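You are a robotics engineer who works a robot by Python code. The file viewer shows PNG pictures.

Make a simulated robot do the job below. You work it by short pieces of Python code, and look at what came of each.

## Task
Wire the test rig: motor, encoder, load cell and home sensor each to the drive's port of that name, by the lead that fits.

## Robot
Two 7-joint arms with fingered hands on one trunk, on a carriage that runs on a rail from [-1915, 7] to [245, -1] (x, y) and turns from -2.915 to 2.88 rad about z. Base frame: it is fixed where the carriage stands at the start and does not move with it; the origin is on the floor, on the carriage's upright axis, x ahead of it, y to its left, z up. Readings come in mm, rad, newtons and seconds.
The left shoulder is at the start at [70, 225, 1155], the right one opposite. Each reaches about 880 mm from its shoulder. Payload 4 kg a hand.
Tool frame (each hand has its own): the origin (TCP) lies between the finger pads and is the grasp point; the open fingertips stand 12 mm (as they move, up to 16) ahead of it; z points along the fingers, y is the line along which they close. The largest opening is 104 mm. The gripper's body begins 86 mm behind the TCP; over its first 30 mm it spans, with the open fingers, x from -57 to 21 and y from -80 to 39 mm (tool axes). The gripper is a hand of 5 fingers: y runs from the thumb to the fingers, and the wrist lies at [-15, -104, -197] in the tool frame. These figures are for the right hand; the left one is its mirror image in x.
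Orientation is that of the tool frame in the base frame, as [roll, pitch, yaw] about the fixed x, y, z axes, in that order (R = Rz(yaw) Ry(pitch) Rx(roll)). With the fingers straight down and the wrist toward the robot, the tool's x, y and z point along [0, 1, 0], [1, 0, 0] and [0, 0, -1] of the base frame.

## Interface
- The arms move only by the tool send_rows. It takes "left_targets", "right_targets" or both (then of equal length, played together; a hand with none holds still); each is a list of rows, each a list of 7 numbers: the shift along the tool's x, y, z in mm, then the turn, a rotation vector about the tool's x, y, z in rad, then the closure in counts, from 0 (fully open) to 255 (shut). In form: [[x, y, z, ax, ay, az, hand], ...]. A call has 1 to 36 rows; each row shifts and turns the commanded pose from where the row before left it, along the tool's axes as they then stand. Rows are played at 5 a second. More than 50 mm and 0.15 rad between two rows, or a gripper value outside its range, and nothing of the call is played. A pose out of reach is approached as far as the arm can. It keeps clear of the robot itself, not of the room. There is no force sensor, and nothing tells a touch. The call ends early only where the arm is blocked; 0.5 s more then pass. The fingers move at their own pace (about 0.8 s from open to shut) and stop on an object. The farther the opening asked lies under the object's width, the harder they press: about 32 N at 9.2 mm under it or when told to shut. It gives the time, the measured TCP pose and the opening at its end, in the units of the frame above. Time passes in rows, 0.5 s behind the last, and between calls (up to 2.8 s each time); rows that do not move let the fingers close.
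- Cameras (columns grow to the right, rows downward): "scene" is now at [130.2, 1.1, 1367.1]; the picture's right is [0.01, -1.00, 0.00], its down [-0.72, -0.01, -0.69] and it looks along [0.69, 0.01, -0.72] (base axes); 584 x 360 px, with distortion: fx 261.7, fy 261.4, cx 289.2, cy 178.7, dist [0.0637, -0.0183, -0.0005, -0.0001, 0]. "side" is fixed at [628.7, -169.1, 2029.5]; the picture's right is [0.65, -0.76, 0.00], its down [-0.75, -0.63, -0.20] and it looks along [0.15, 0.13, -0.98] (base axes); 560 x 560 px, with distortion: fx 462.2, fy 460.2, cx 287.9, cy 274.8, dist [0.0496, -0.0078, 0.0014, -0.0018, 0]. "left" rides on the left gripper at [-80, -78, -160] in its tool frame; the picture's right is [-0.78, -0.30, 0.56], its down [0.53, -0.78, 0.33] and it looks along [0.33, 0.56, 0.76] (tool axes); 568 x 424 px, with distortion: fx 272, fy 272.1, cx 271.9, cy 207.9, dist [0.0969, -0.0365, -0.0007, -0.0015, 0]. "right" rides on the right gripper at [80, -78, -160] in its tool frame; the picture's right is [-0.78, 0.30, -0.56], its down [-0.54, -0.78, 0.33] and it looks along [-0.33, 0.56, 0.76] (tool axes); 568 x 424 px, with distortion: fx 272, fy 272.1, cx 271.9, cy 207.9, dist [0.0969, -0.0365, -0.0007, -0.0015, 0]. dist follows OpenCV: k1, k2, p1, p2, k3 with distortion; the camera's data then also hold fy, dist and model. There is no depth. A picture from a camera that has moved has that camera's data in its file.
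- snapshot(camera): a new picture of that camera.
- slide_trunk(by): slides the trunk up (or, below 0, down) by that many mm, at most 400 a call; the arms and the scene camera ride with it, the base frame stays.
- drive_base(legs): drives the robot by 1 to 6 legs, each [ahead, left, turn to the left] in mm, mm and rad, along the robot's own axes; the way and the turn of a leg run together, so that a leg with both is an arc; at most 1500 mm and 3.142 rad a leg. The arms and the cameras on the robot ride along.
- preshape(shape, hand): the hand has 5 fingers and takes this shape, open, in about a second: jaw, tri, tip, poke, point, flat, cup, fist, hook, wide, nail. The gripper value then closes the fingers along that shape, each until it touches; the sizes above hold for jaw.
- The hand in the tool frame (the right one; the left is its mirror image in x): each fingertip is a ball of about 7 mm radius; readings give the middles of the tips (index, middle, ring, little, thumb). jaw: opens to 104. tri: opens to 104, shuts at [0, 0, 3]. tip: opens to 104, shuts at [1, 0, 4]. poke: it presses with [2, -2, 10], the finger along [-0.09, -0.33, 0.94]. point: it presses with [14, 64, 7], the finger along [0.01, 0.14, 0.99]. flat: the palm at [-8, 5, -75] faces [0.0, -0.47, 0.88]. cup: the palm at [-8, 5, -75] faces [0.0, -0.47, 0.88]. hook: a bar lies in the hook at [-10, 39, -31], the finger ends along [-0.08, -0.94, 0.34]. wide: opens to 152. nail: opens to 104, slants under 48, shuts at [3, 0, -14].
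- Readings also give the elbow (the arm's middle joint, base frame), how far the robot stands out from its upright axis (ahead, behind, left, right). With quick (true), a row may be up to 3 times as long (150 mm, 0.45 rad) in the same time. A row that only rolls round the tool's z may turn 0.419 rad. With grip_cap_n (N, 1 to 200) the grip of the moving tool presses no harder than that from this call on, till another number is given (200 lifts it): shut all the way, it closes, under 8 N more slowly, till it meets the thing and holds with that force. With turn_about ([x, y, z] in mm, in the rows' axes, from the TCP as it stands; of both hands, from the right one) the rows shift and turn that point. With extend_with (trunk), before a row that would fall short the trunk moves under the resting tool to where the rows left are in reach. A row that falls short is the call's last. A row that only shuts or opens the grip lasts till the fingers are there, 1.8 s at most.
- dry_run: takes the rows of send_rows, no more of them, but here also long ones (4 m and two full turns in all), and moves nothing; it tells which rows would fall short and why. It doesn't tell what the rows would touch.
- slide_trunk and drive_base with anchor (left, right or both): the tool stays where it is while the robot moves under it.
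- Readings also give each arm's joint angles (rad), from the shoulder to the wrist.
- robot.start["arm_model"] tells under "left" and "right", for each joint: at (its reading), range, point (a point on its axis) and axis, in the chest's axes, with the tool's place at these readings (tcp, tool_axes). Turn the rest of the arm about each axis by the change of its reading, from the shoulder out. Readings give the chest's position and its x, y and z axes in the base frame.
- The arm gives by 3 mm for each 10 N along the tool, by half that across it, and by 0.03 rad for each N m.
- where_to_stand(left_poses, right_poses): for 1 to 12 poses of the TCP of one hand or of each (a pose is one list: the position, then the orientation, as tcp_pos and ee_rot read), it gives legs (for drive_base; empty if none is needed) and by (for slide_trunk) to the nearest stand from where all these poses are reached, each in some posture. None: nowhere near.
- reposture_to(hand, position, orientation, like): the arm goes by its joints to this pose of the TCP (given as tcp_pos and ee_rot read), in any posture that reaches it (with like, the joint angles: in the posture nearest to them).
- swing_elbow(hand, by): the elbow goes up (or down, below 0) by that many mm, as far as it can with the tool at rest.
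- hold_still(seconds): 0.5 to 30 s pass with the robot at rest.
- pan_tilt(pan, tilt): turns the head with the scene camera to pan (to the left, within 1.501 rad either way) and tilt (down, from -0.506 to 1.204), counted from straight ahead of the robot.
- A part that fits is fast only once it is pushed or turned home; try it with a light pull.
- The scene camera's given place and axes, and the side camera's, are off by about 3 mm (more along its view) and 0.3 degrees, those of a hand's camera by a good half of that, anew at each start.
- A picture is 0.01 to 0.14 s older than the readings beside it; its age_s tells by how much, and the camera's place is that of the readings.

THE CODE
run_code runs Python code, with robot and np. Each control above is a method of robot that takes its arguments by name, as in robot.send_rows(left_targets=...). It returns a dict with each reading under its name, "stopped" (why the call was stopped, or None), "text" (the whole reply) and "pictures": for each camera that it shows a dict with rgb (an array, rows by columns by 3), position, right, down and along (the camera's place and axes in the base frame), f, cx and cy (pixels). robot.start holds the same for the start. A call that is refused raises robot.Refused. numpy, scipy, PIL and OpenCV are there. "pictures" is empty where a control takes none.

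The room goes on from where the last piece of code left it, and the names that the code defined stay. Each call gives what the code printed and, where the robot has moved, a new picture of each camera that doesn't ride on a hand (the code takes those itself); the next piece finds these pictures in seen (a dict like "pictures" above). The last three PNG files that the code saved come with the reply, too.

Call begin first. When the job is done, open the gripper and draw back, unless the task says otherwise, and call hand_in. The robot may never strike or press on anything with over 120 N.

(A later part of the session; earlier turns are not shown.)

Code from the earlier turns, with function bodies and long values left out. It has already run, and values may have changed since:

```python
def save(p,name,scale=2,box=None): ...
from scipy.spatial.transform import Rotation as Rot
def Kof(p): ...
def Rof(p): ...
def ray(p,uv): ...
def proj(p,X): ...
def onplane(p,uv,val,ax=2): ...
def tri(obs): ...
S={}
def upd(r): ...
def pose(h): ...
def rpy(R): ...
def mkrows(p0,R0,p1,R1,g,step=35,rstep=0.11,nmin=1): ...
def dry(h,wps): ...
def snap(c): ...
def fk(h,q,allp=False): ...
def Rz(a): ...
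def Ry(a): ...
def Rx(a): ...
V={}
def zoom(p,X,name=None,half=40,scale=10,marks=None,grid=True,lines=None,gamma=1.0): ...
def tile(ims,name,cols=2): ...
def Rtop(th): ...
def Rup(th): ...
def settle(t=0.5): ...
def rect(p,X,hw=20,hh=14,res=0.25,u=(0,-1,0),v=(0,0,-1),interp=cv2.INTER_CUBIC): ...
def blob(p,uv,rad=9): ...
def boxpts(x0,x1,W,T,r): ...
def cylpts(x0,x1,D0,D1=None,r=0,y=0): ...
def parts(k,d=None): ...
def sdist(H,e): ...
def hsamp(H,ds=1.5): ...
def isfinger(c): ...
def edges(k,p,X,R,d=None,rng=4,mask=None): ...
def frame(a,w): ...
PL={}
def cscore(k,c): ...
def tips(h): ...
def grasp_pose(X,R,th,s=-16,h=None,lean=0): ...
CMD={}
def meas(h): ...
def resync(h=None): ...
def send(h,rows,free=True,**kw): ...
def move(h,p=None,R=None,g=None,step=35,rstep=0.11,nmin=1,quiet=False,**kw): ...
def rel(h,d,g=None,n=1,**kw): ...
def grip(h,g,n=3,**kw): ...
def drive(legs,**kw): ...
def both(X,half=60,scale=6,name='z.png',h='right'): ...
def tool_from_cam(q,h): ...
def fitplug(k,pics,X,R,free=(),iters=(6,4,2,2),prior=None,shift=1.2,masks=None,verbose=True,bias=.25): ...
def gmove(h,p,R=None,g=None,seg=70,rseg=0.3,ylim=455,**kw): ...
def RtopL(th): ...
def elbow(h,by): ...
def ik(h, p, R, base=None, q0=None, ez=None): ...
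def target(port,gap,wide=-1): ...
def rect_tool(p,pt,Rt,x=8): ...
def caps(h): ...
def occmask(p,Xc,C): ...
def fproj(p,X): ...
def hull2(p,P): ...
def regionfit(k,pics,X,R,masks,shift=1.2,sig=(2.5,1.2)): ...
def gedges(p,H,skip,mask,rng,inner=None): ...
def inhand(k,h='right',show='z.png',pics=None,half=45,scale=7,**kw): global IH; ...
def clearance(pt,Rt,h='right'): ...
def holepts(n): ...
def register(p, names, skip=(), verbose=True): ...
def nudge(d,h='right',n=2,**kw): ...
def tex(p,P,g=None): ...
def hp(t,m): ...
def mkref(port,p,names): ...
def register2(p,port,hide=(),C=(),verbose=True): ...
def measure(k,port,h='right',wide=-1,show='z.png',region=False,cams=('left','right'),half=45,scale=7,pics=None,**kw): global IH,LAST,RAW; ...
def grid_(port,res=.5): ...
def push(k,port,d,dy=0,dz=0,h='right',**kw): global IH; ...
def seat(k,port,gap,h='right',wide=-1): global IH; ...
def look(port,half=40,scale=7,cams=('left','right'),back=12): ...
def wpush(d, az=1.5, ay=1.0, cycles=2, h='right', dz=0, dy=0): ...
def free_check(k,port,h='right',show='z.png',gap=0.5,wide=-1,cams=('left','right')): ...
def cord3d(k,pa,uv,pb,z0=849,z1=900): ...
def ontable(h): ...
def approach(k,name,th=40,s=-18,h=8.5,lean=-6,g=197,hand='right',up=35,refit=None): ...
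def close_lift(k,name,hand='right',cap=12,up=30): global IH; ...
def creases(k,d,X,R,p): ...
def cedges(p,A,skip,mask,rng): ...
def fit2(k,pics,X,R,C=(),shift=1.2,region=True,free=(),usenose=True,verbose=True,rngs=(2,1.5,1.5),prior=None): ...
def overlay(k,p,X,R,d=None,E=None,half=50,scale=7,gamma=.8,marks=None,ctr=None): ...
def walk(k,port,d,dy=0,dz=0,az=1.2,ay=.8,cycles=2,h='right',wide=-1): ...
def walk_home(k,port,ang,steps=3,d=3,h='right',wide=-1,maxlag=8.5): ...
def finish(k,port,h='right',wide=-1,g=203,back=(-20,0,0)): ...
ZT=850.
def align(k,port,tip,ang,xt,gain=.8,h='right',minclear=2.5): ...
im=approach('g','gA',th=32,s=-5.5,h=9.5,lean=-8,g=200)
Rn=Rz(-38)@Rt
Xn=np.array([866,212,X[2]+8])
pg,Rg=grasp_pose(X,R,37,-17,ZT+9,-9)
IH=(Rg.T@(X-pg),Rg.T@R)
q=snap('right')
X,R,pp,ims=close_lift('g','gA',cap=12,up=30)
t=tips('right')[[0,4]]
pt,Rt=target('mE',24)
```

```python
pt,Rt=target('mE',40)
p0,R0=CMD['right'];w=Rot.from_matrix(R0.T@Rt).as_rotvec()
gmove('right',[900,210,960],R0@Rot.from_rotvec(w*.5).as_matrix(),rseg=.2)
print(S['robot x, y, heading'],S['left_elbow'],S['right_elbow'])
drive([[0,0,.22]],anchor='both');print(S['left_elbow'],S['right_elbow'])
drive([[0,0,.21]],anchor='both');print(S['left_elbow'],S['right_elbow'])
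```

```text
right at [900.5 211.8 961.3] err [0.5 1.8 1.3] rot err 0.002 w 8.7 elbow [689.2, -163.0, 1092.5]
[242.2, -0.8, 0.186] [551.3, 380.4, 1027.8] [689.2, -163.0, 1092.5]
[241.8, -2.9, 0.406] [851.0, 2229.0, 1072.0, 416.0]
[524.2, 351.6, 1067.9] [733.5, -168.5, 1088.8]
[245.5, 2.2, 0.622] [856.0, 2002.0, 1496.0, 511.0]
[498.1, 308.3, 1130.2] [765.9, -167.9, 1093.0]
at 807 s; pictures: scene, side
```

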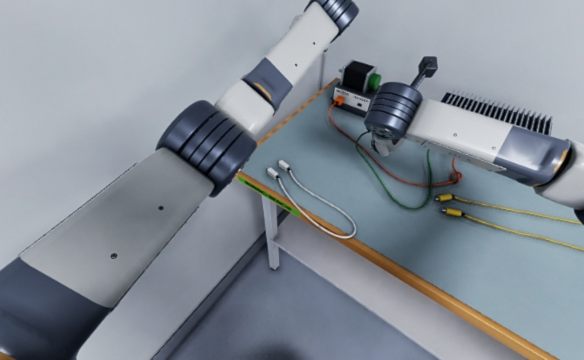

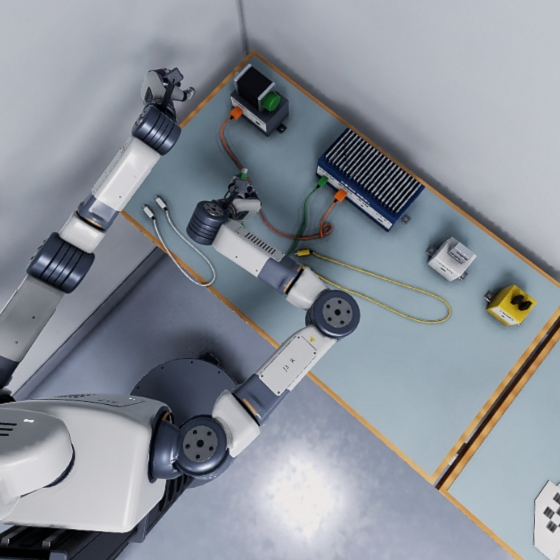

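```python
gmove('left',[900,420,1005],RtopL(45))
gmove('right',pt+[-10,0,35],Rt,rseg=.2)
X,R,pp,ims=inhand('g',half=35,scale=9);t=tips('right')[[0,4]];print((t-X)@R)
pt,Rt=target('mE',24);print(clearance(pt,Rt));save(pp[0],'a.png',2)
```

```text
left at [ 900.5  419.  1004.3] err [ 0.5 -1.  -0.7] rot err 0.008 w 22.2 elbow [448.0, 383.0, 1041.7]
right at [1000.2  308.2  922.9] err [-0.92 -0.18 -1.72] rot err 0.006 w 8.3 elbow [743.9, -122.4, 1022.8]
g X [1023.15  314.14  924.79] axis [ 1.   -0.09 -0.04] wide [-0.09 -0.99 -0.12] {} n [[43, 29], [20, 35]] bias [-0.36  0.19] sh [0.85 0.8 ]
in hand [12.25 -0.46 19.42] axis [0.78 0.06 0.62] wide [ 0.6   0.16 -0.78] tips [0.6, 8.3, 2.9] [2.5, -15.2, 3.5]
[[-19.62   7.68   9.79]
 [-19.09   4.63 -13.59]]
5.835716620930157
at 814 s; pictures: scene, side, z.png, a.png
```

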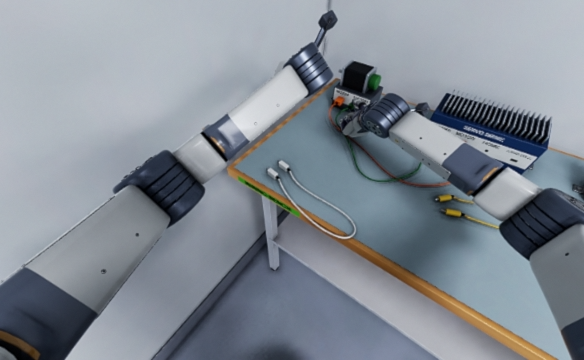

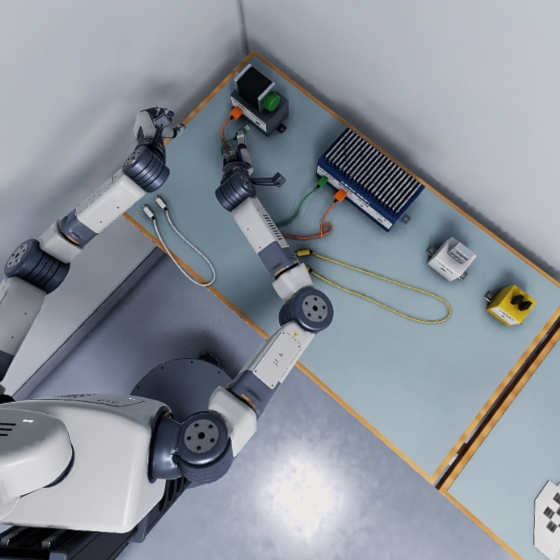

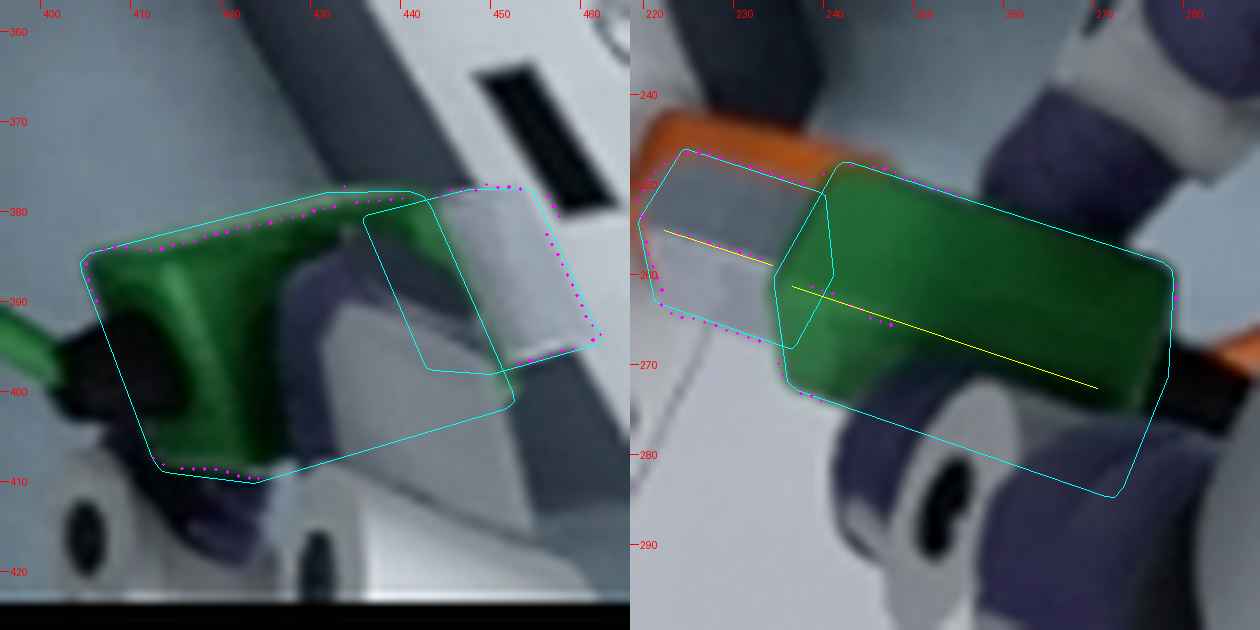

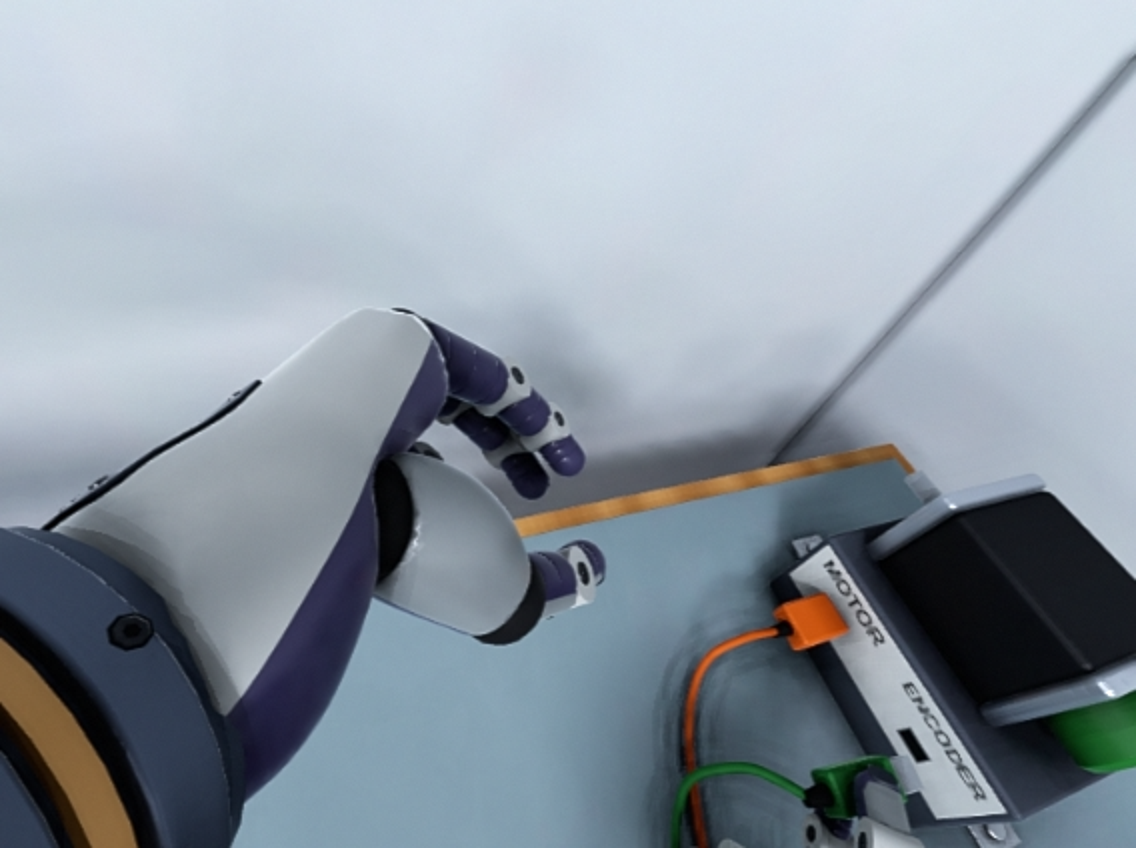

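```python
gmove('left',[975,395,1015],Rz(-10)@RtopL(45))
pt,Rt=target('mE',36)
gmove('right',pt+[0,0,12],Rt,rseg=.2,step=10)
X,R,pp,ims=inhand('g',half=35,scale=9);t=tips('right')[[0,4]];print((t-X)@R)
save(pp[0],'a.png',2)
```

```text
left at [ 973.   395.5 1014.3] err [-2.   0.5 -0.7] rot err 0.006 w 22.2 elbow [489.2, 334.7, 1121.6]
right at [1014.   305.2  903.7] err [ 0.09 -0.3  -0.33] rot err 0.004 w 8.3 elbow [746.0, -115.5, 1030.9]
g X [1036.15  313.42  907.04] axis [ 1. -0. -0.] wide [-0.   -1.   -0.01] {} n [[31, 27], [23, 32]] bias [-0.12  0.18] sh [0.39 0.4 ]
in hand [12.89 -3.06 19.79] axis [0.78 0.06 0.62] wide [ 0.61  0.17 -0.78] tips [0.6, 8.3, 2.9] [2.5, -15.2, 3.5]
[[-19.59   7.82  11.33]
 [-19.06   4.53 -12.02]]
at 817 s; pictures: scene, side, z.png, a.png
```

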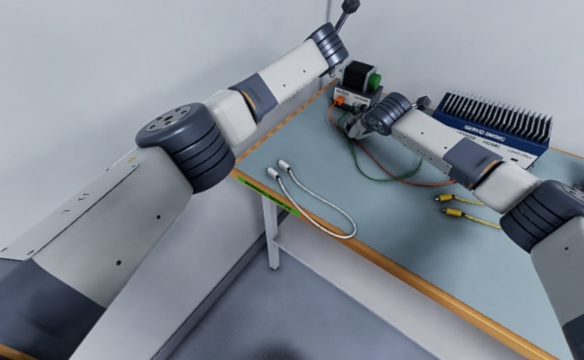

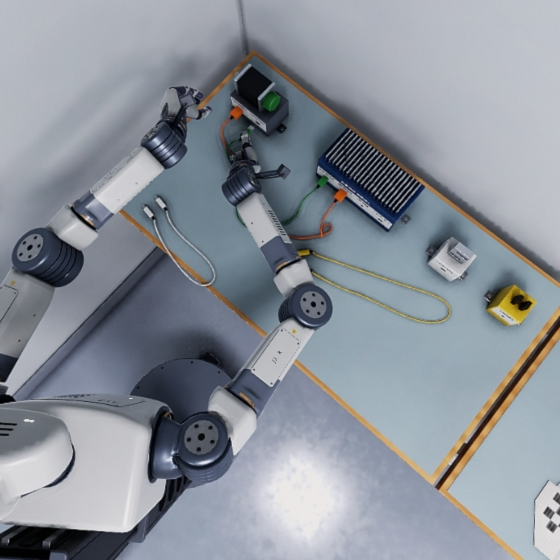

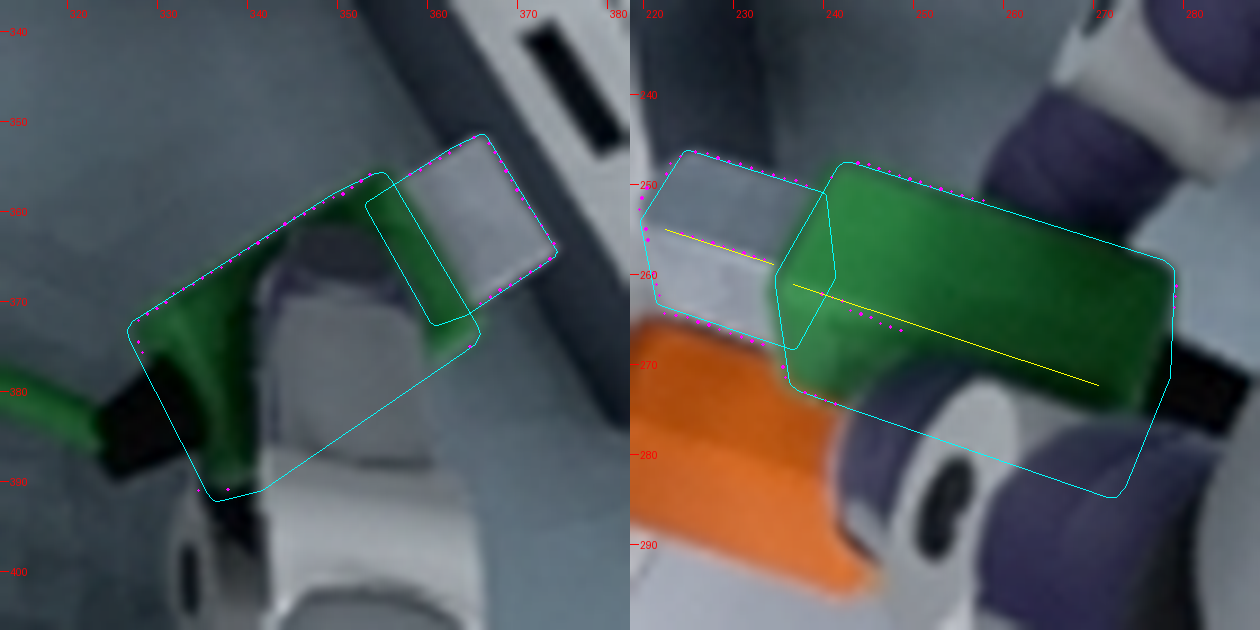

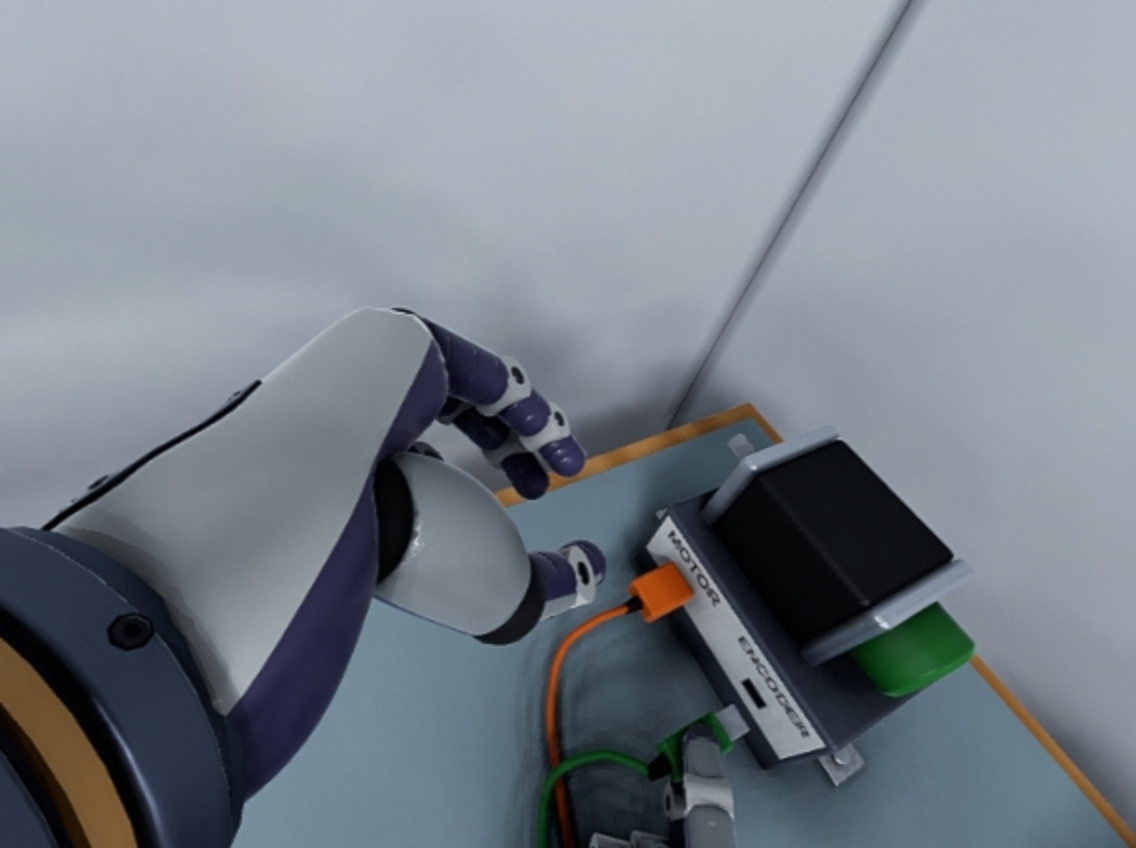

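```python
pt,Rt=target('mE',24);print(clearance(pt,Rt))
gmove('right',pt+[0,0,2],Rt,step=5,free=False)
tip,ang,ims=measure('g','mE',half=40,scale=8,region=True)
```

```text
3.693587226181535
right at [1025.9  305.6  891.3] err [ 0.62  0.4  -0.19] rot err 0.004 w 8.3 elbow [746.6, -108.8, 1028.3]
 reg [ 0.1  -4.73  0.49] ncc 0.89 seen 0.98
 reg [ 1.4  -0.69 -0.12] ncc 0.94 seen 0.96
TIP off port (x,y,z) [-11.37  -4.84   3.98] gap 24.4 roll,pitch,yaw [-0.4   1.41  0.45] IH [15.96 -4.47 15.5 ] tips [0.6, 8.3, 2.9] [2.5, -15.2, 3.5] n [42, 81]
at 819 s; pictures: scene, side, z.png
```

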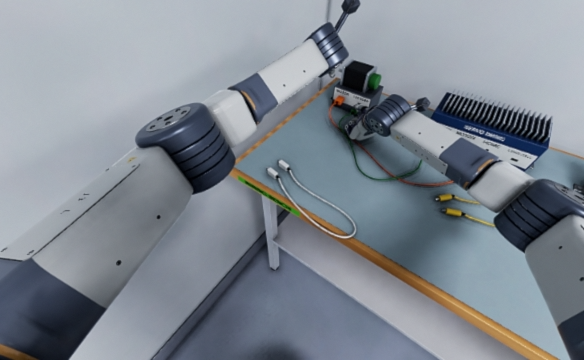

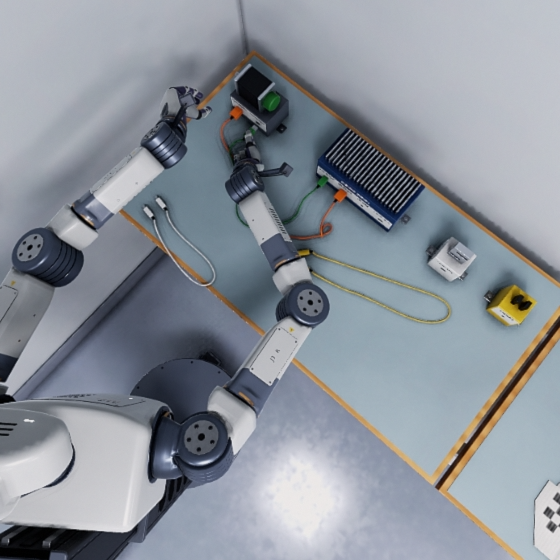

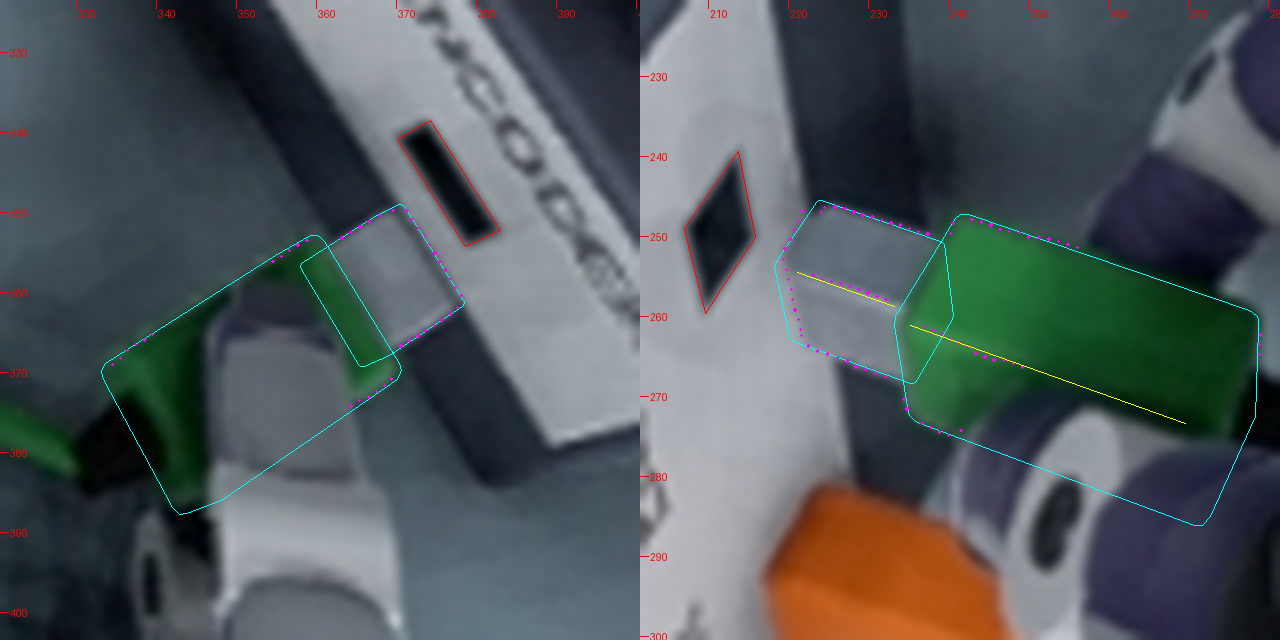

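```python
bias=np.array([-1.7,1.2,0])
align('g','mE',tip,ang-bias,-6,minclear=2)
tip,ang,ims=measure('g','mE',half=40,scale=8,region=True)
align('g','mE',tip,ang-bias,-3,gain=.5,minclear=1.5)
tip,ang,ims2=measure('g','mE',half=40,scale=8,region=True)
tile(ims+ims2,'z.png');print(pose('right')[0]-CMD['right'][0])
```

```text
clear 2.1
 reg [ 0.46 -4.75  0.18] ncc 0.93 seen 0.91
 reg [ 2.25 -1.11 -0.83] ncc 0.94 seen 0.88
TIP off port (x,y,z) [-4.4  -0.44  0.08] gap 17.4 roll,pitch,yaw [-0.42  1.04 -0.13] IH [17.45 -4.34 16.21] tips [0.6, 8.3, 2.9] [2.5, -15.2, 3.5] n [42, 78]
clear 2.6
 reg [-0.12 -4.65  0.89] ncc 0.86 seen 0.85
 reg [ 2.1  -0.46 -0.23] ncc 0.91 seen 0.82
TIP off port (x,y,z) [-4.76  0.46  0.1 ] gap 17.8 roll,pitch,yaw [-1.56  1.19  0.32] IH [15.87 -4.63 15.37] tips [0.6, 8.3, 2.9] [2.5, -15.2, 3.5] n [41, 82]
[-0.57 -1.05  0.54]
at 822 s; pictures: scene, side, z.png
```

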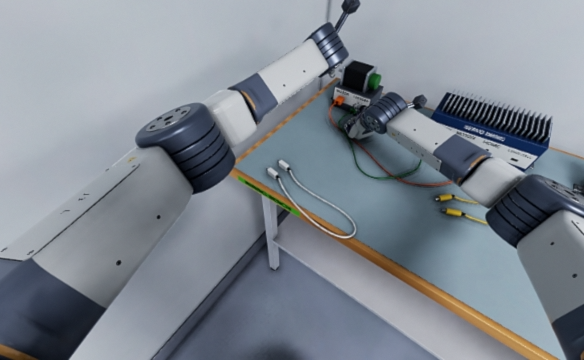

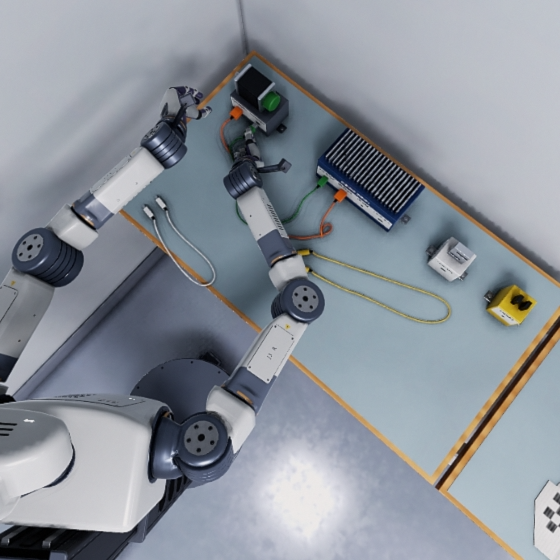

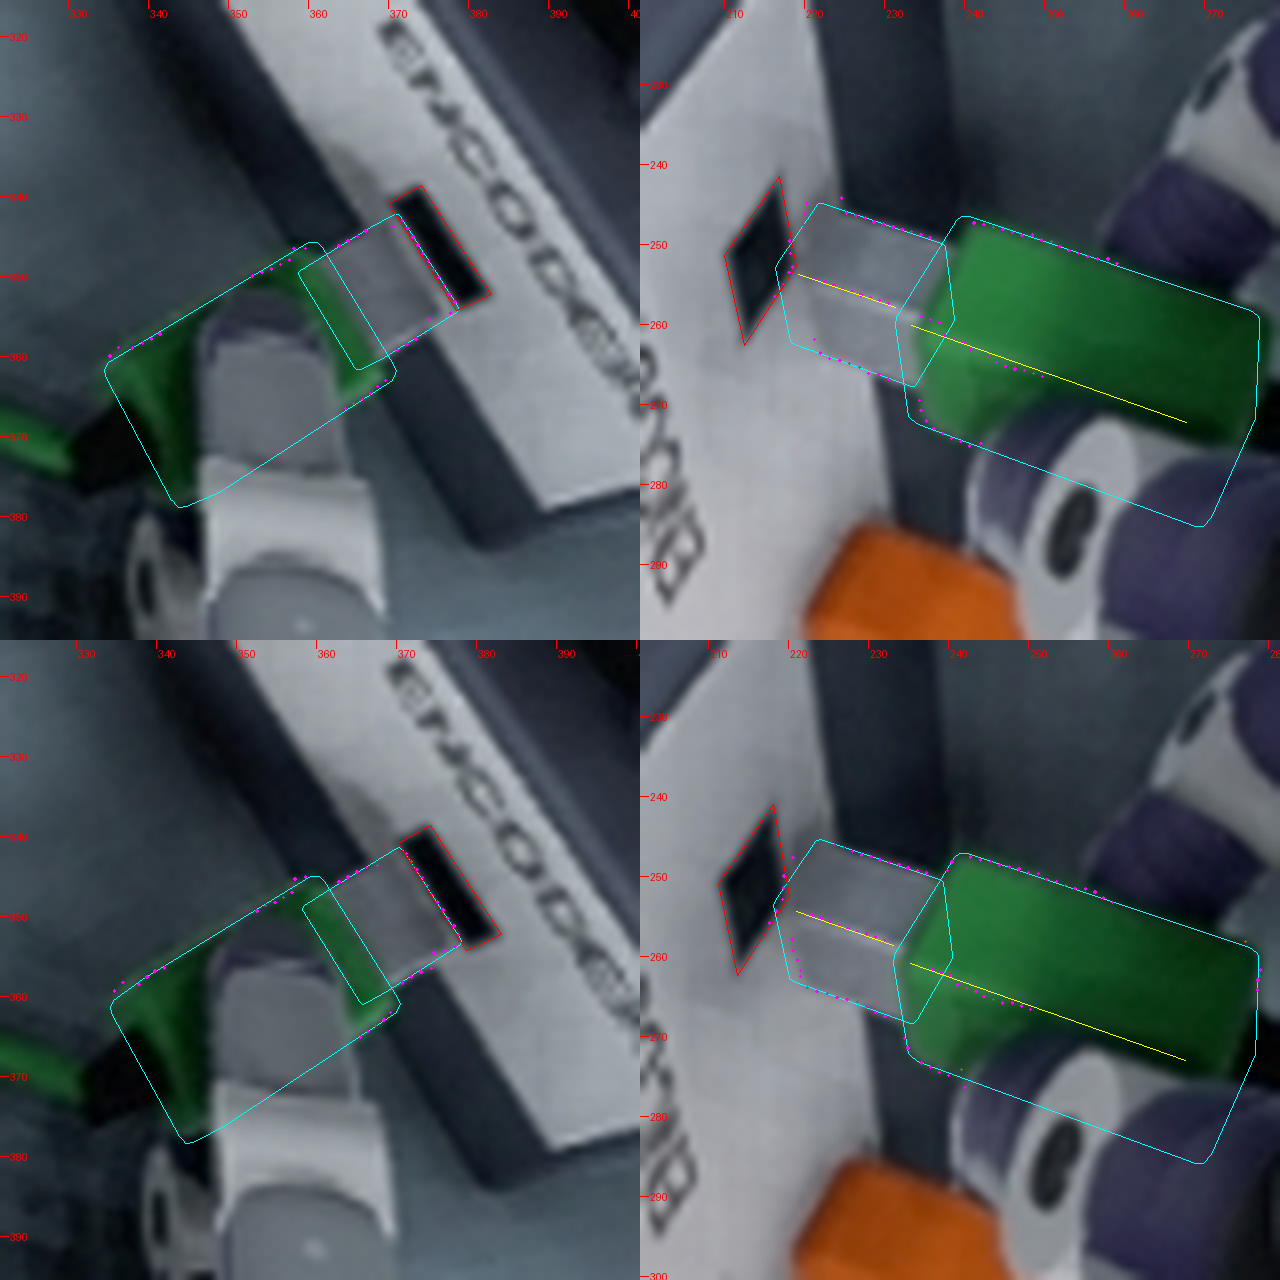

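```python
nudge((4,-.3,0),quiet=True)
wpush(8,az=.4,ay=.4,cycles=1)
seat('g','mE',8)
tip,ang,ims=measure('g','mE',half=40,scale=8,region=True,usenose=False)
```

```text
lag [-2.07  0.12 -0.56] [0.6, 8.3, 2.9] [2.7, -14.4, 2.7]
 reg [ 0.08 -4.46  0.58] ncc 0.83 seen 0.71
 reg [ 2.28 -0.79 -1.53] ncc 0.88 seen 0.63
TIP off port (x,y,z) [ 2.51  1.38 -0.66] gap 10.4 roll,pitch,yaw [0.78 1.69 4.34] IH [11.94 -4.33 12.74] tips [0.6, 8.3, 2.9] [2.7, -14.4, 2.7] n [17, 41]
at 825 s; pictures: scene, side, z.png
```

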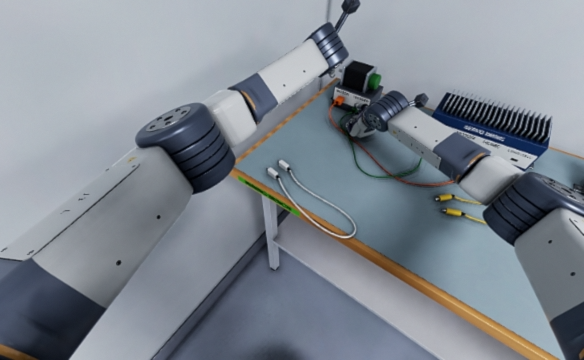

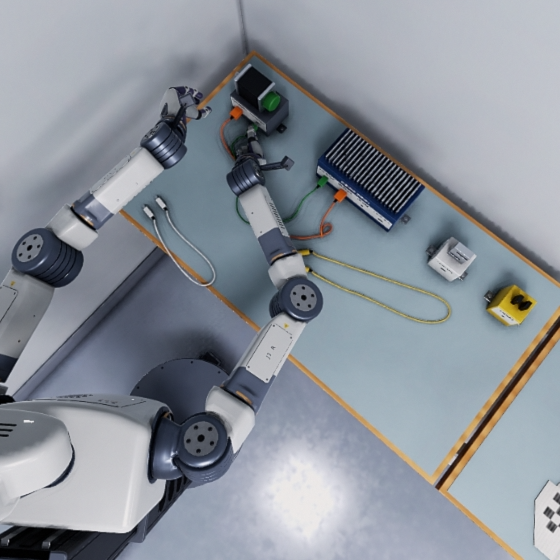

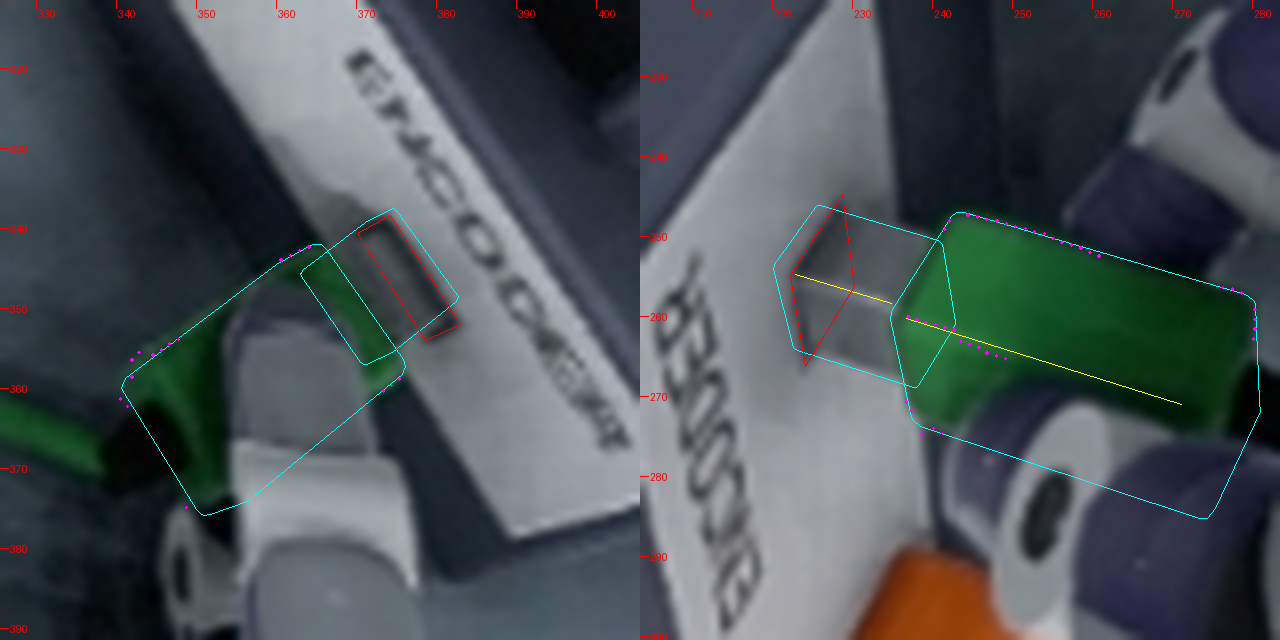

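```python
tip,ang,im=walk('g','mE',3,dz=.6,dy=.7)
tip,ang,im2=walk('g','mE',3,dz=.4-np.clip(ang[1],-4,4)*.3,dy=np.clip(ang[2],-4,4)*.2)
tile(im+im2,'z.png',4)
```

```text
lag [-3.38  0.04 -0.76] [2.1, 8.6, 3.9] [3.6, -14.1, 3.7]
 reg [ 0.12 -4.35  0.54] ncc 0.82 seen 0.73
 reg [ 1.33 -0.83 -1.04] ncc 0.86 seen 0.64
TIP off port (x,y,z) [ 7.19  0.53 -0.48] gap 5.8 roll,pitch,yaw [-3.11  1.41 -0.08] IH [13.46 -3.66 13.42] tips [2.1, 8.6, 3.9] [3.6, -14.1, 3.7] n [17, 49]
lag [-3.77 -0.53  1.26] [0.5, 9.2, 5.0] [3.6, -14.1, 3.7]
 reg [-0.8  -4.23  0.48] ncc 0.83 seen 0.63
 reg [ 1.69 -0.12 -1.28] ncc 0.85 seen 0.53
TIP off port (x,y,z) [ 8.12  0.54 -0.45] gap 4.9 roll,pitch,yaw [-3.65  0.44 -0.04] IH [11.81 -3.62 12.14] tips [0.5, 9.2, 5.0] [3.6, -14.1, 3.7] n [18, 37]
at 833 s; pictures: scene, side, z.png
```

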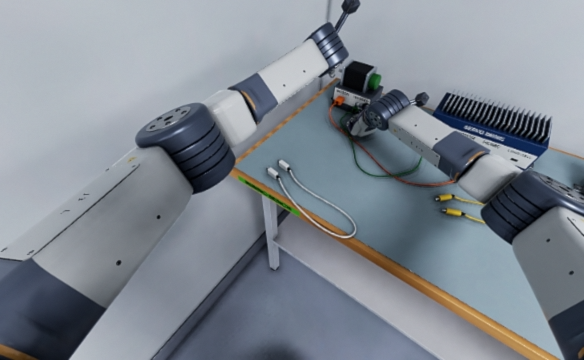

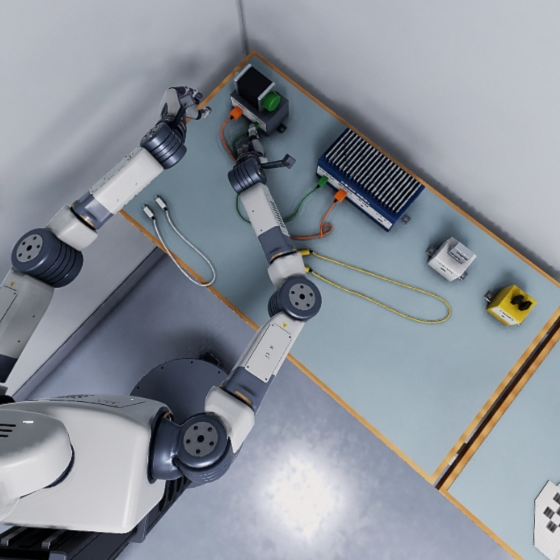

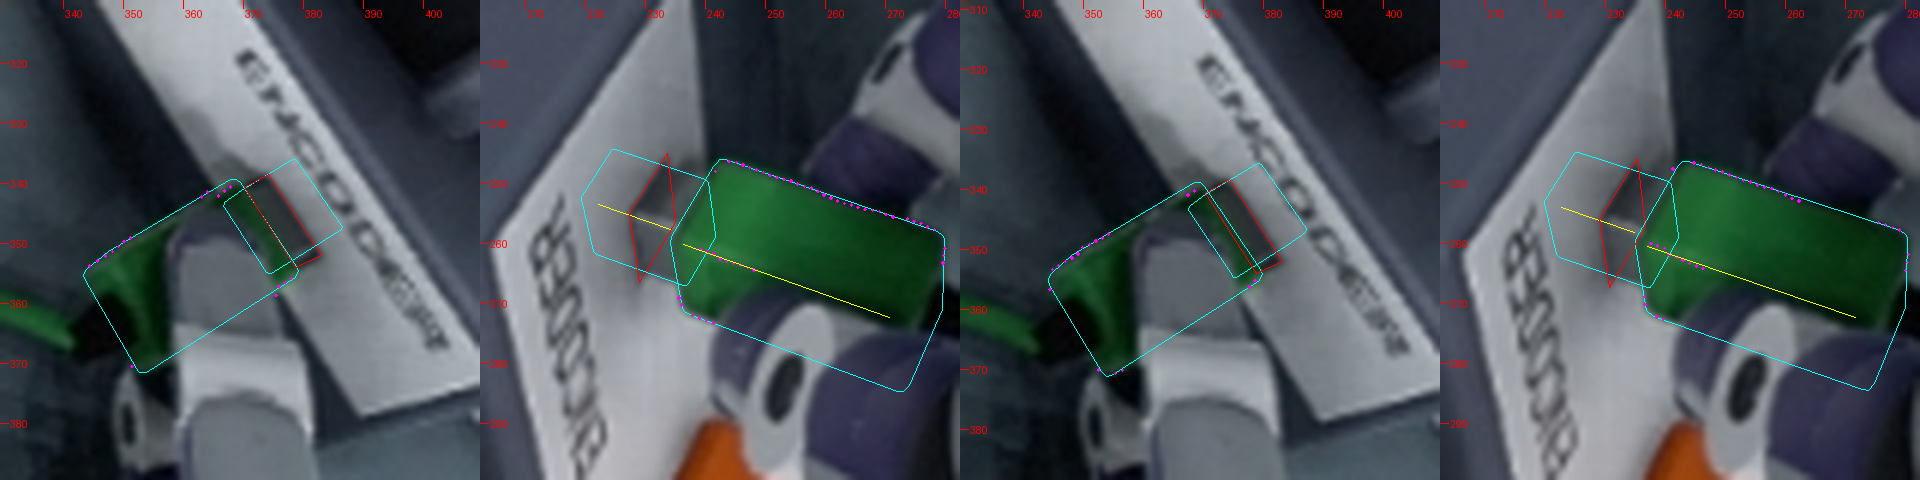

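```python
grip('right',255,n=3,grip_cap_n=16)
tip,ang,im=walk('g','mE',2.5,dz=.7,dy=.3)
ang=walk_home('g','mE',ang,steps=2,d=2.5)
```

```text
right width 7.9 tips [0.5, 9.2, 5.0] [-8.6, -3.1, -59.2] [2.6, -14.2, 3.3]
lag [-5.18 -0.12  0.86] [0.5, 9.2, 5.0] [3.1, -13.2, 3.1]
 reg [-0.8  -4.3   0.59] ncc 0.82 seen 0.62
 reg [ 1.57 -1.06 -1.96] ncc 0.84 seen 0.52
TIP off port (x,y,z) [ 9.07  0.42 -0.41] gap 3.9 roll,pitch,yaw [-3.43  1.29 -0.85] IH [10.67 -3.2  11.06] tips [0.5, 9.2, 5.0] [3.1, -13.2, 3.1] n [18, 41]
lag [-5.96 -1.99 -0.69] [0.5, 9.2, 5.0] [3.1, -13.2, 3.1]
 reg [-0.86 -4.29  0.54] ncc 0.82 seen 0.61
 reg [ 0.61 -0.64 -1.3 ] ncc 0.81 seen 0.51
TIP off port (x,y,z) [10.81 -0.14 -0.08] gap 2.2 roll,pitch,yaw [-3.85  0.15 -1.29] IH [10.32 -3.7  10.32] tips [0.5, 9.2, 5.0] [3.1, -13.2, 3.1] n [28, 44]
lag [-5.37 -0.35  0.16] [0.5, 9.2, 5.0] [3.1, -13.2, 3.1]
 reg [-0.85 -4.3   0.6 ] ncc 0.82 seen 0.56
 reg [ 2.01 -0.77 -0.78] ncc 0.79 seen 0.46
TIP off port (x,y,z) [13.14  0.32 -0.24] gap -0.1 roll,pitch,yaw [-4.34  0.21  0.26] IH [ 9.91 -3.71 10.56] tips [0.5, 9.2, 5.0] [3.1, -13.2, 3.1] n [19, 43]
at 845 s; pictures: scene, side, z.png
```

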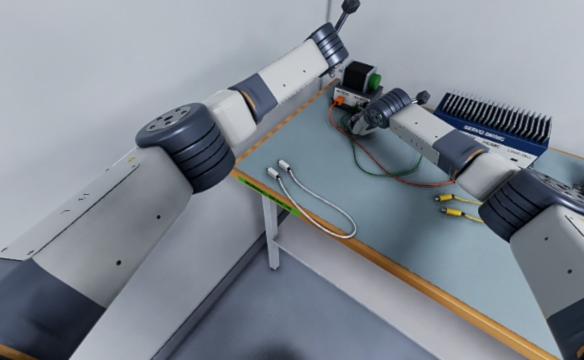

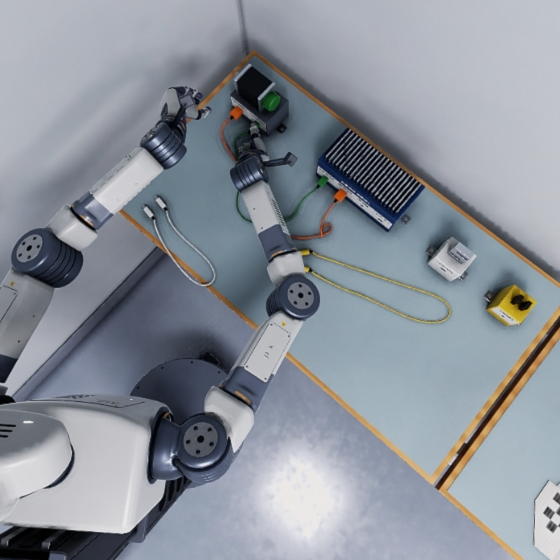

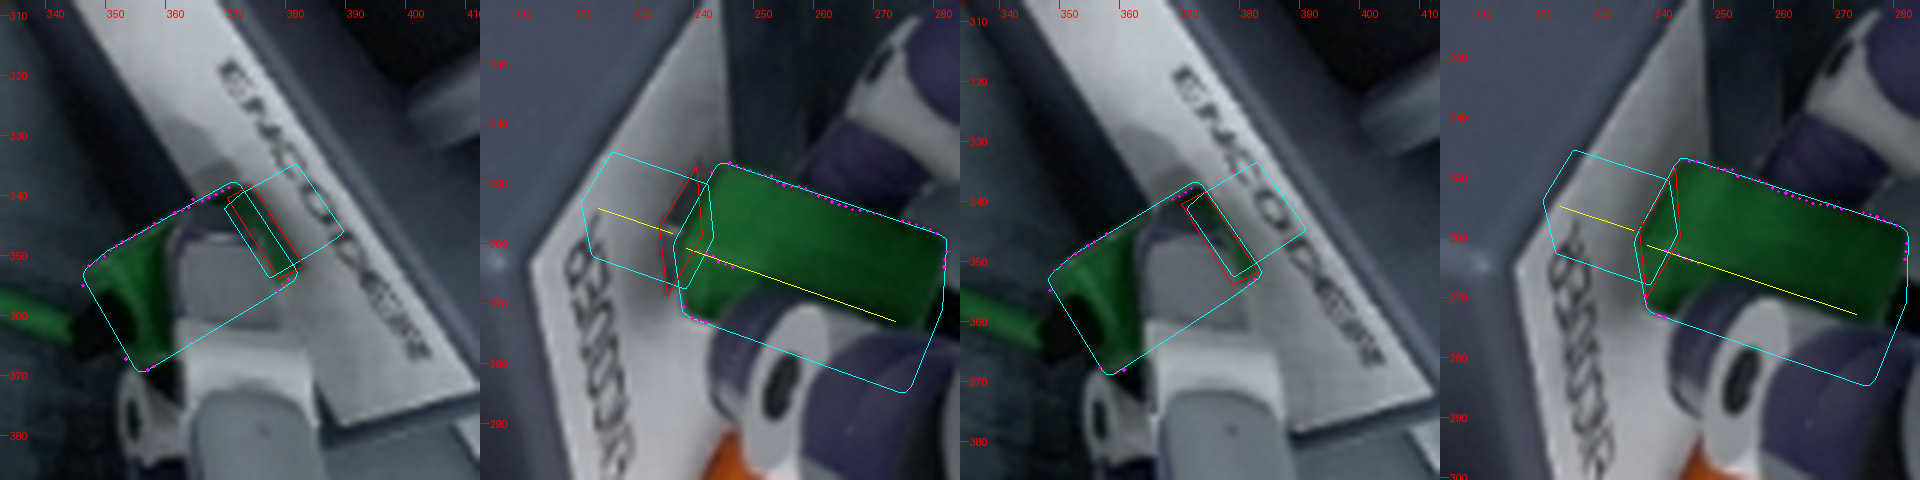

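```python
ims=finish('g','mE',back=(-10,-12,1),g=206);tile(ims,'z.png',4)
nudge((-10,-20,8),quiet=True);nudge((-15,-15,20),quiet=True)
settle();V['l']=snap('left');save(V['l'],'a.png',2)
```

```text
lag [-7.87 -0.95  0.56] [0.5, 9.2, 5.0] [3.1, -13.2, 3.1]
right width 6.8 tips [0.9, 10.1, 4.9] [-8.5, -2.6, -56.9] [3.2, -13.8, 2.8]
right at [1051.1  307.9  889.3] err [ 1.39 -2.57  0.67] rot err 0.005 w 7.0 elbow [744.7, -87.8, 1036.1]
right width 19.9 tips [-0.1, 16.8, 3.4] [-7.8, -4.5, -46.7] [0.1, -18.5, 3.2]
 reg [ 0.41 -3.23  0.69] ncc 0.84 seen 0.74
 reg [ 2.63 -0.71 -0.95] ncc 0.85 seen 0.66
mE free gap -0.32 off [ 0.2  -0.24] ang [-0.56  0.18 -0.5 ]
at 855 s; pictures: scene, side, z.png, a.png
```

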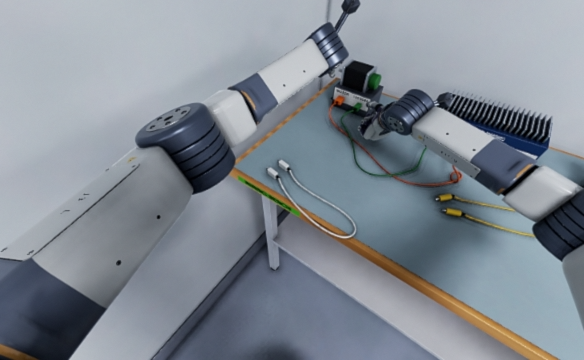

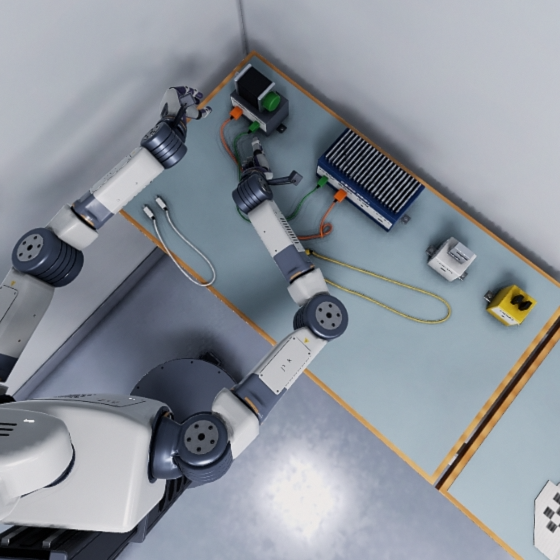

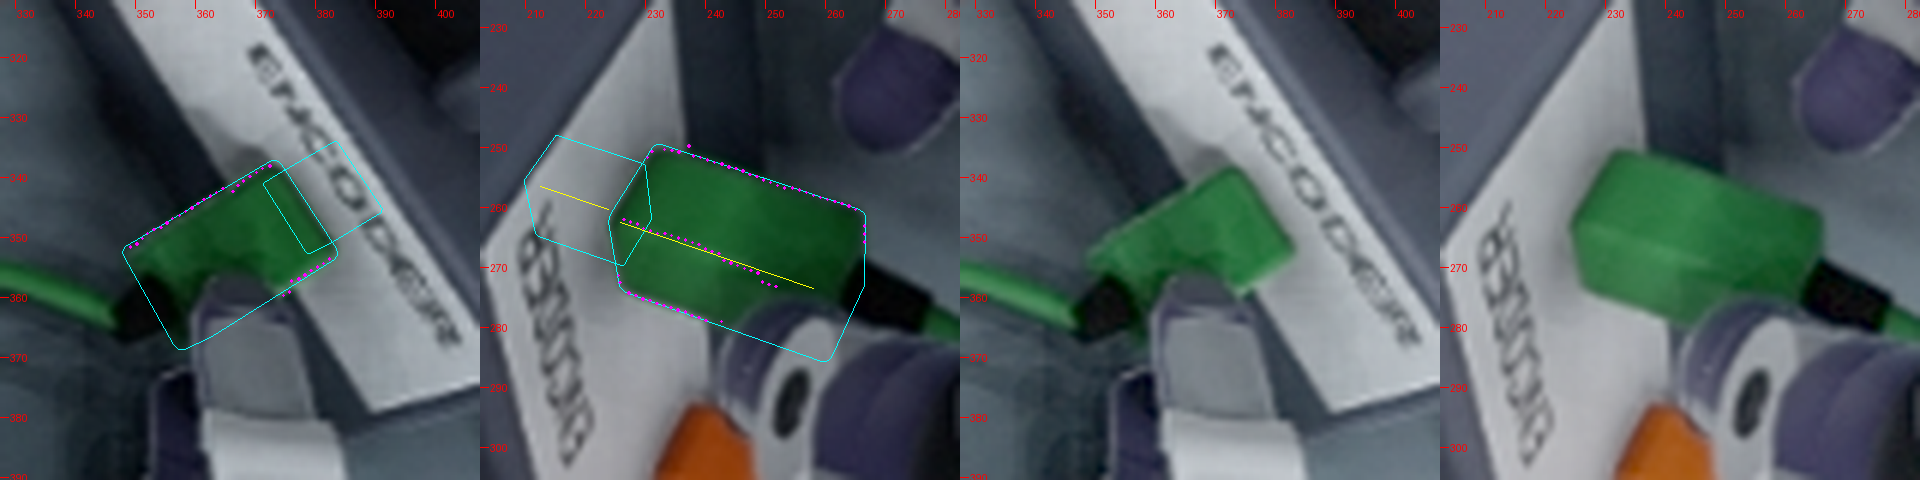

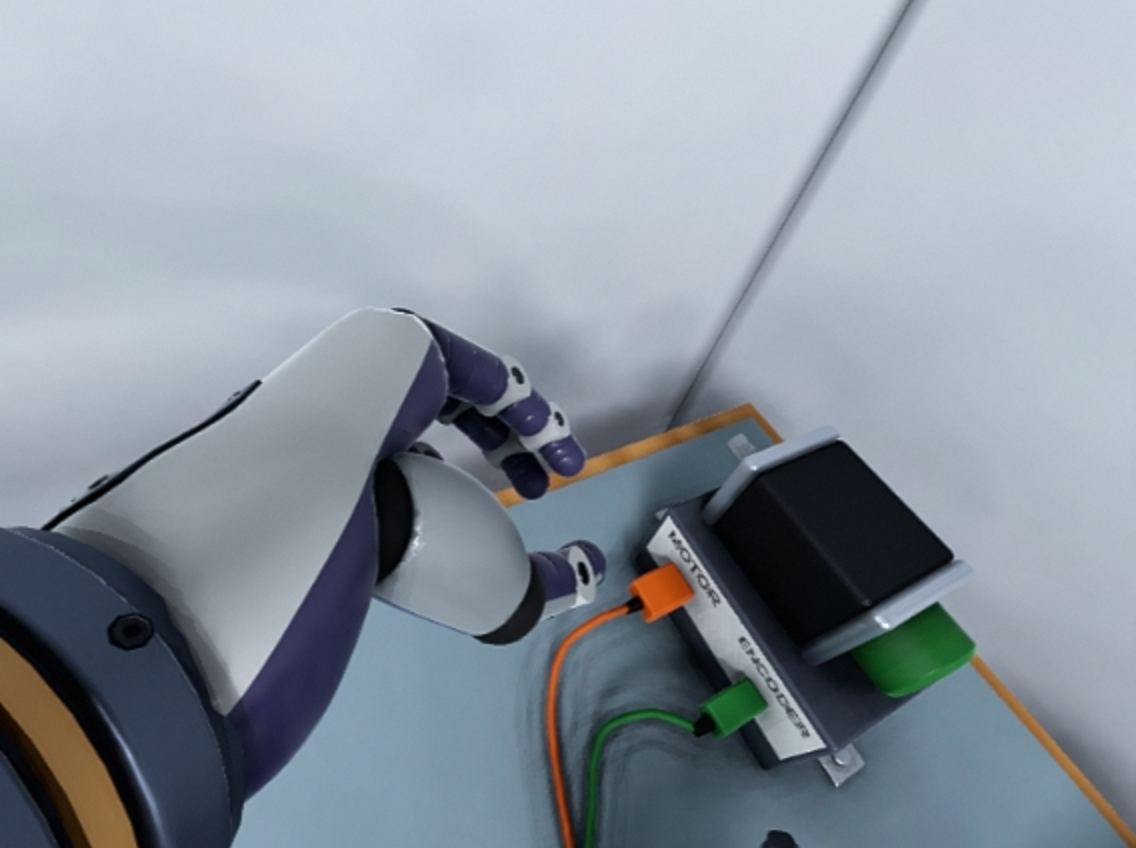

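```python
gmove('right',CMD['right'][0]+[-60,-60,80],None)
gmove('left',[940,410,1080],RtopL(45))
gmove('right',[880,60,1020],Rz(70)@Rx(0)@Rtop(25),rseg=.2)
drive([[0,0,-.24]],anchor='both');print(S['left_elbow'],S['right_elbow'])
gmove('right',[880,-60,1000],Rz(100)@Rtop(25),rseg=.2)
drive([[0,0,-.2]],anchor='both');print(S['left_elbow'],S['right_elbow'])
settle();V['y0']=snap('right');save(V['y0'],'a.png',2);save(snap('side'),'b.png',3,box=(130,20,560,360))
```

```text
right at [955.3 202.2 998.7] err [ 0.94 -1.53  1.07] rot err 0.003 w 19.9 elbow [747.9, -228.9, 1070.5]
left at [ 941.7  410.3 1079.3] err [ 1.7  0.3 -0.7] rot err 0.004 w 22.2 elbow [478.7, 365.1, 1171.9]
right at [ 879.6   60.  1020.2] err [-0.4  0.   0.2] rot err 0.006 w 19.9 elbow [729.7, -308.5, 1140.2]
[239.7, 1.4, 0.384] [827.0, 2246.0, 1027.0, 529.0]
[498.8, 436.7, 1168.0] [711.4, -306.9, 1147.9]
right at [880.1 -60.9 998.8] err [ 0.1 -0.9 -1.2] rot err 0.007 w 19.9 elbow [617.7, -438.5, 1144.9]
[246.2, -2.9, 0.192] [785.0, 2358.0, 587.0, 566.0]
[512.2, 471.2, 1160.5] [610.0, -430.7, 1131.0]
at 879 s; pictures: scene, side, a.png, b.png
```

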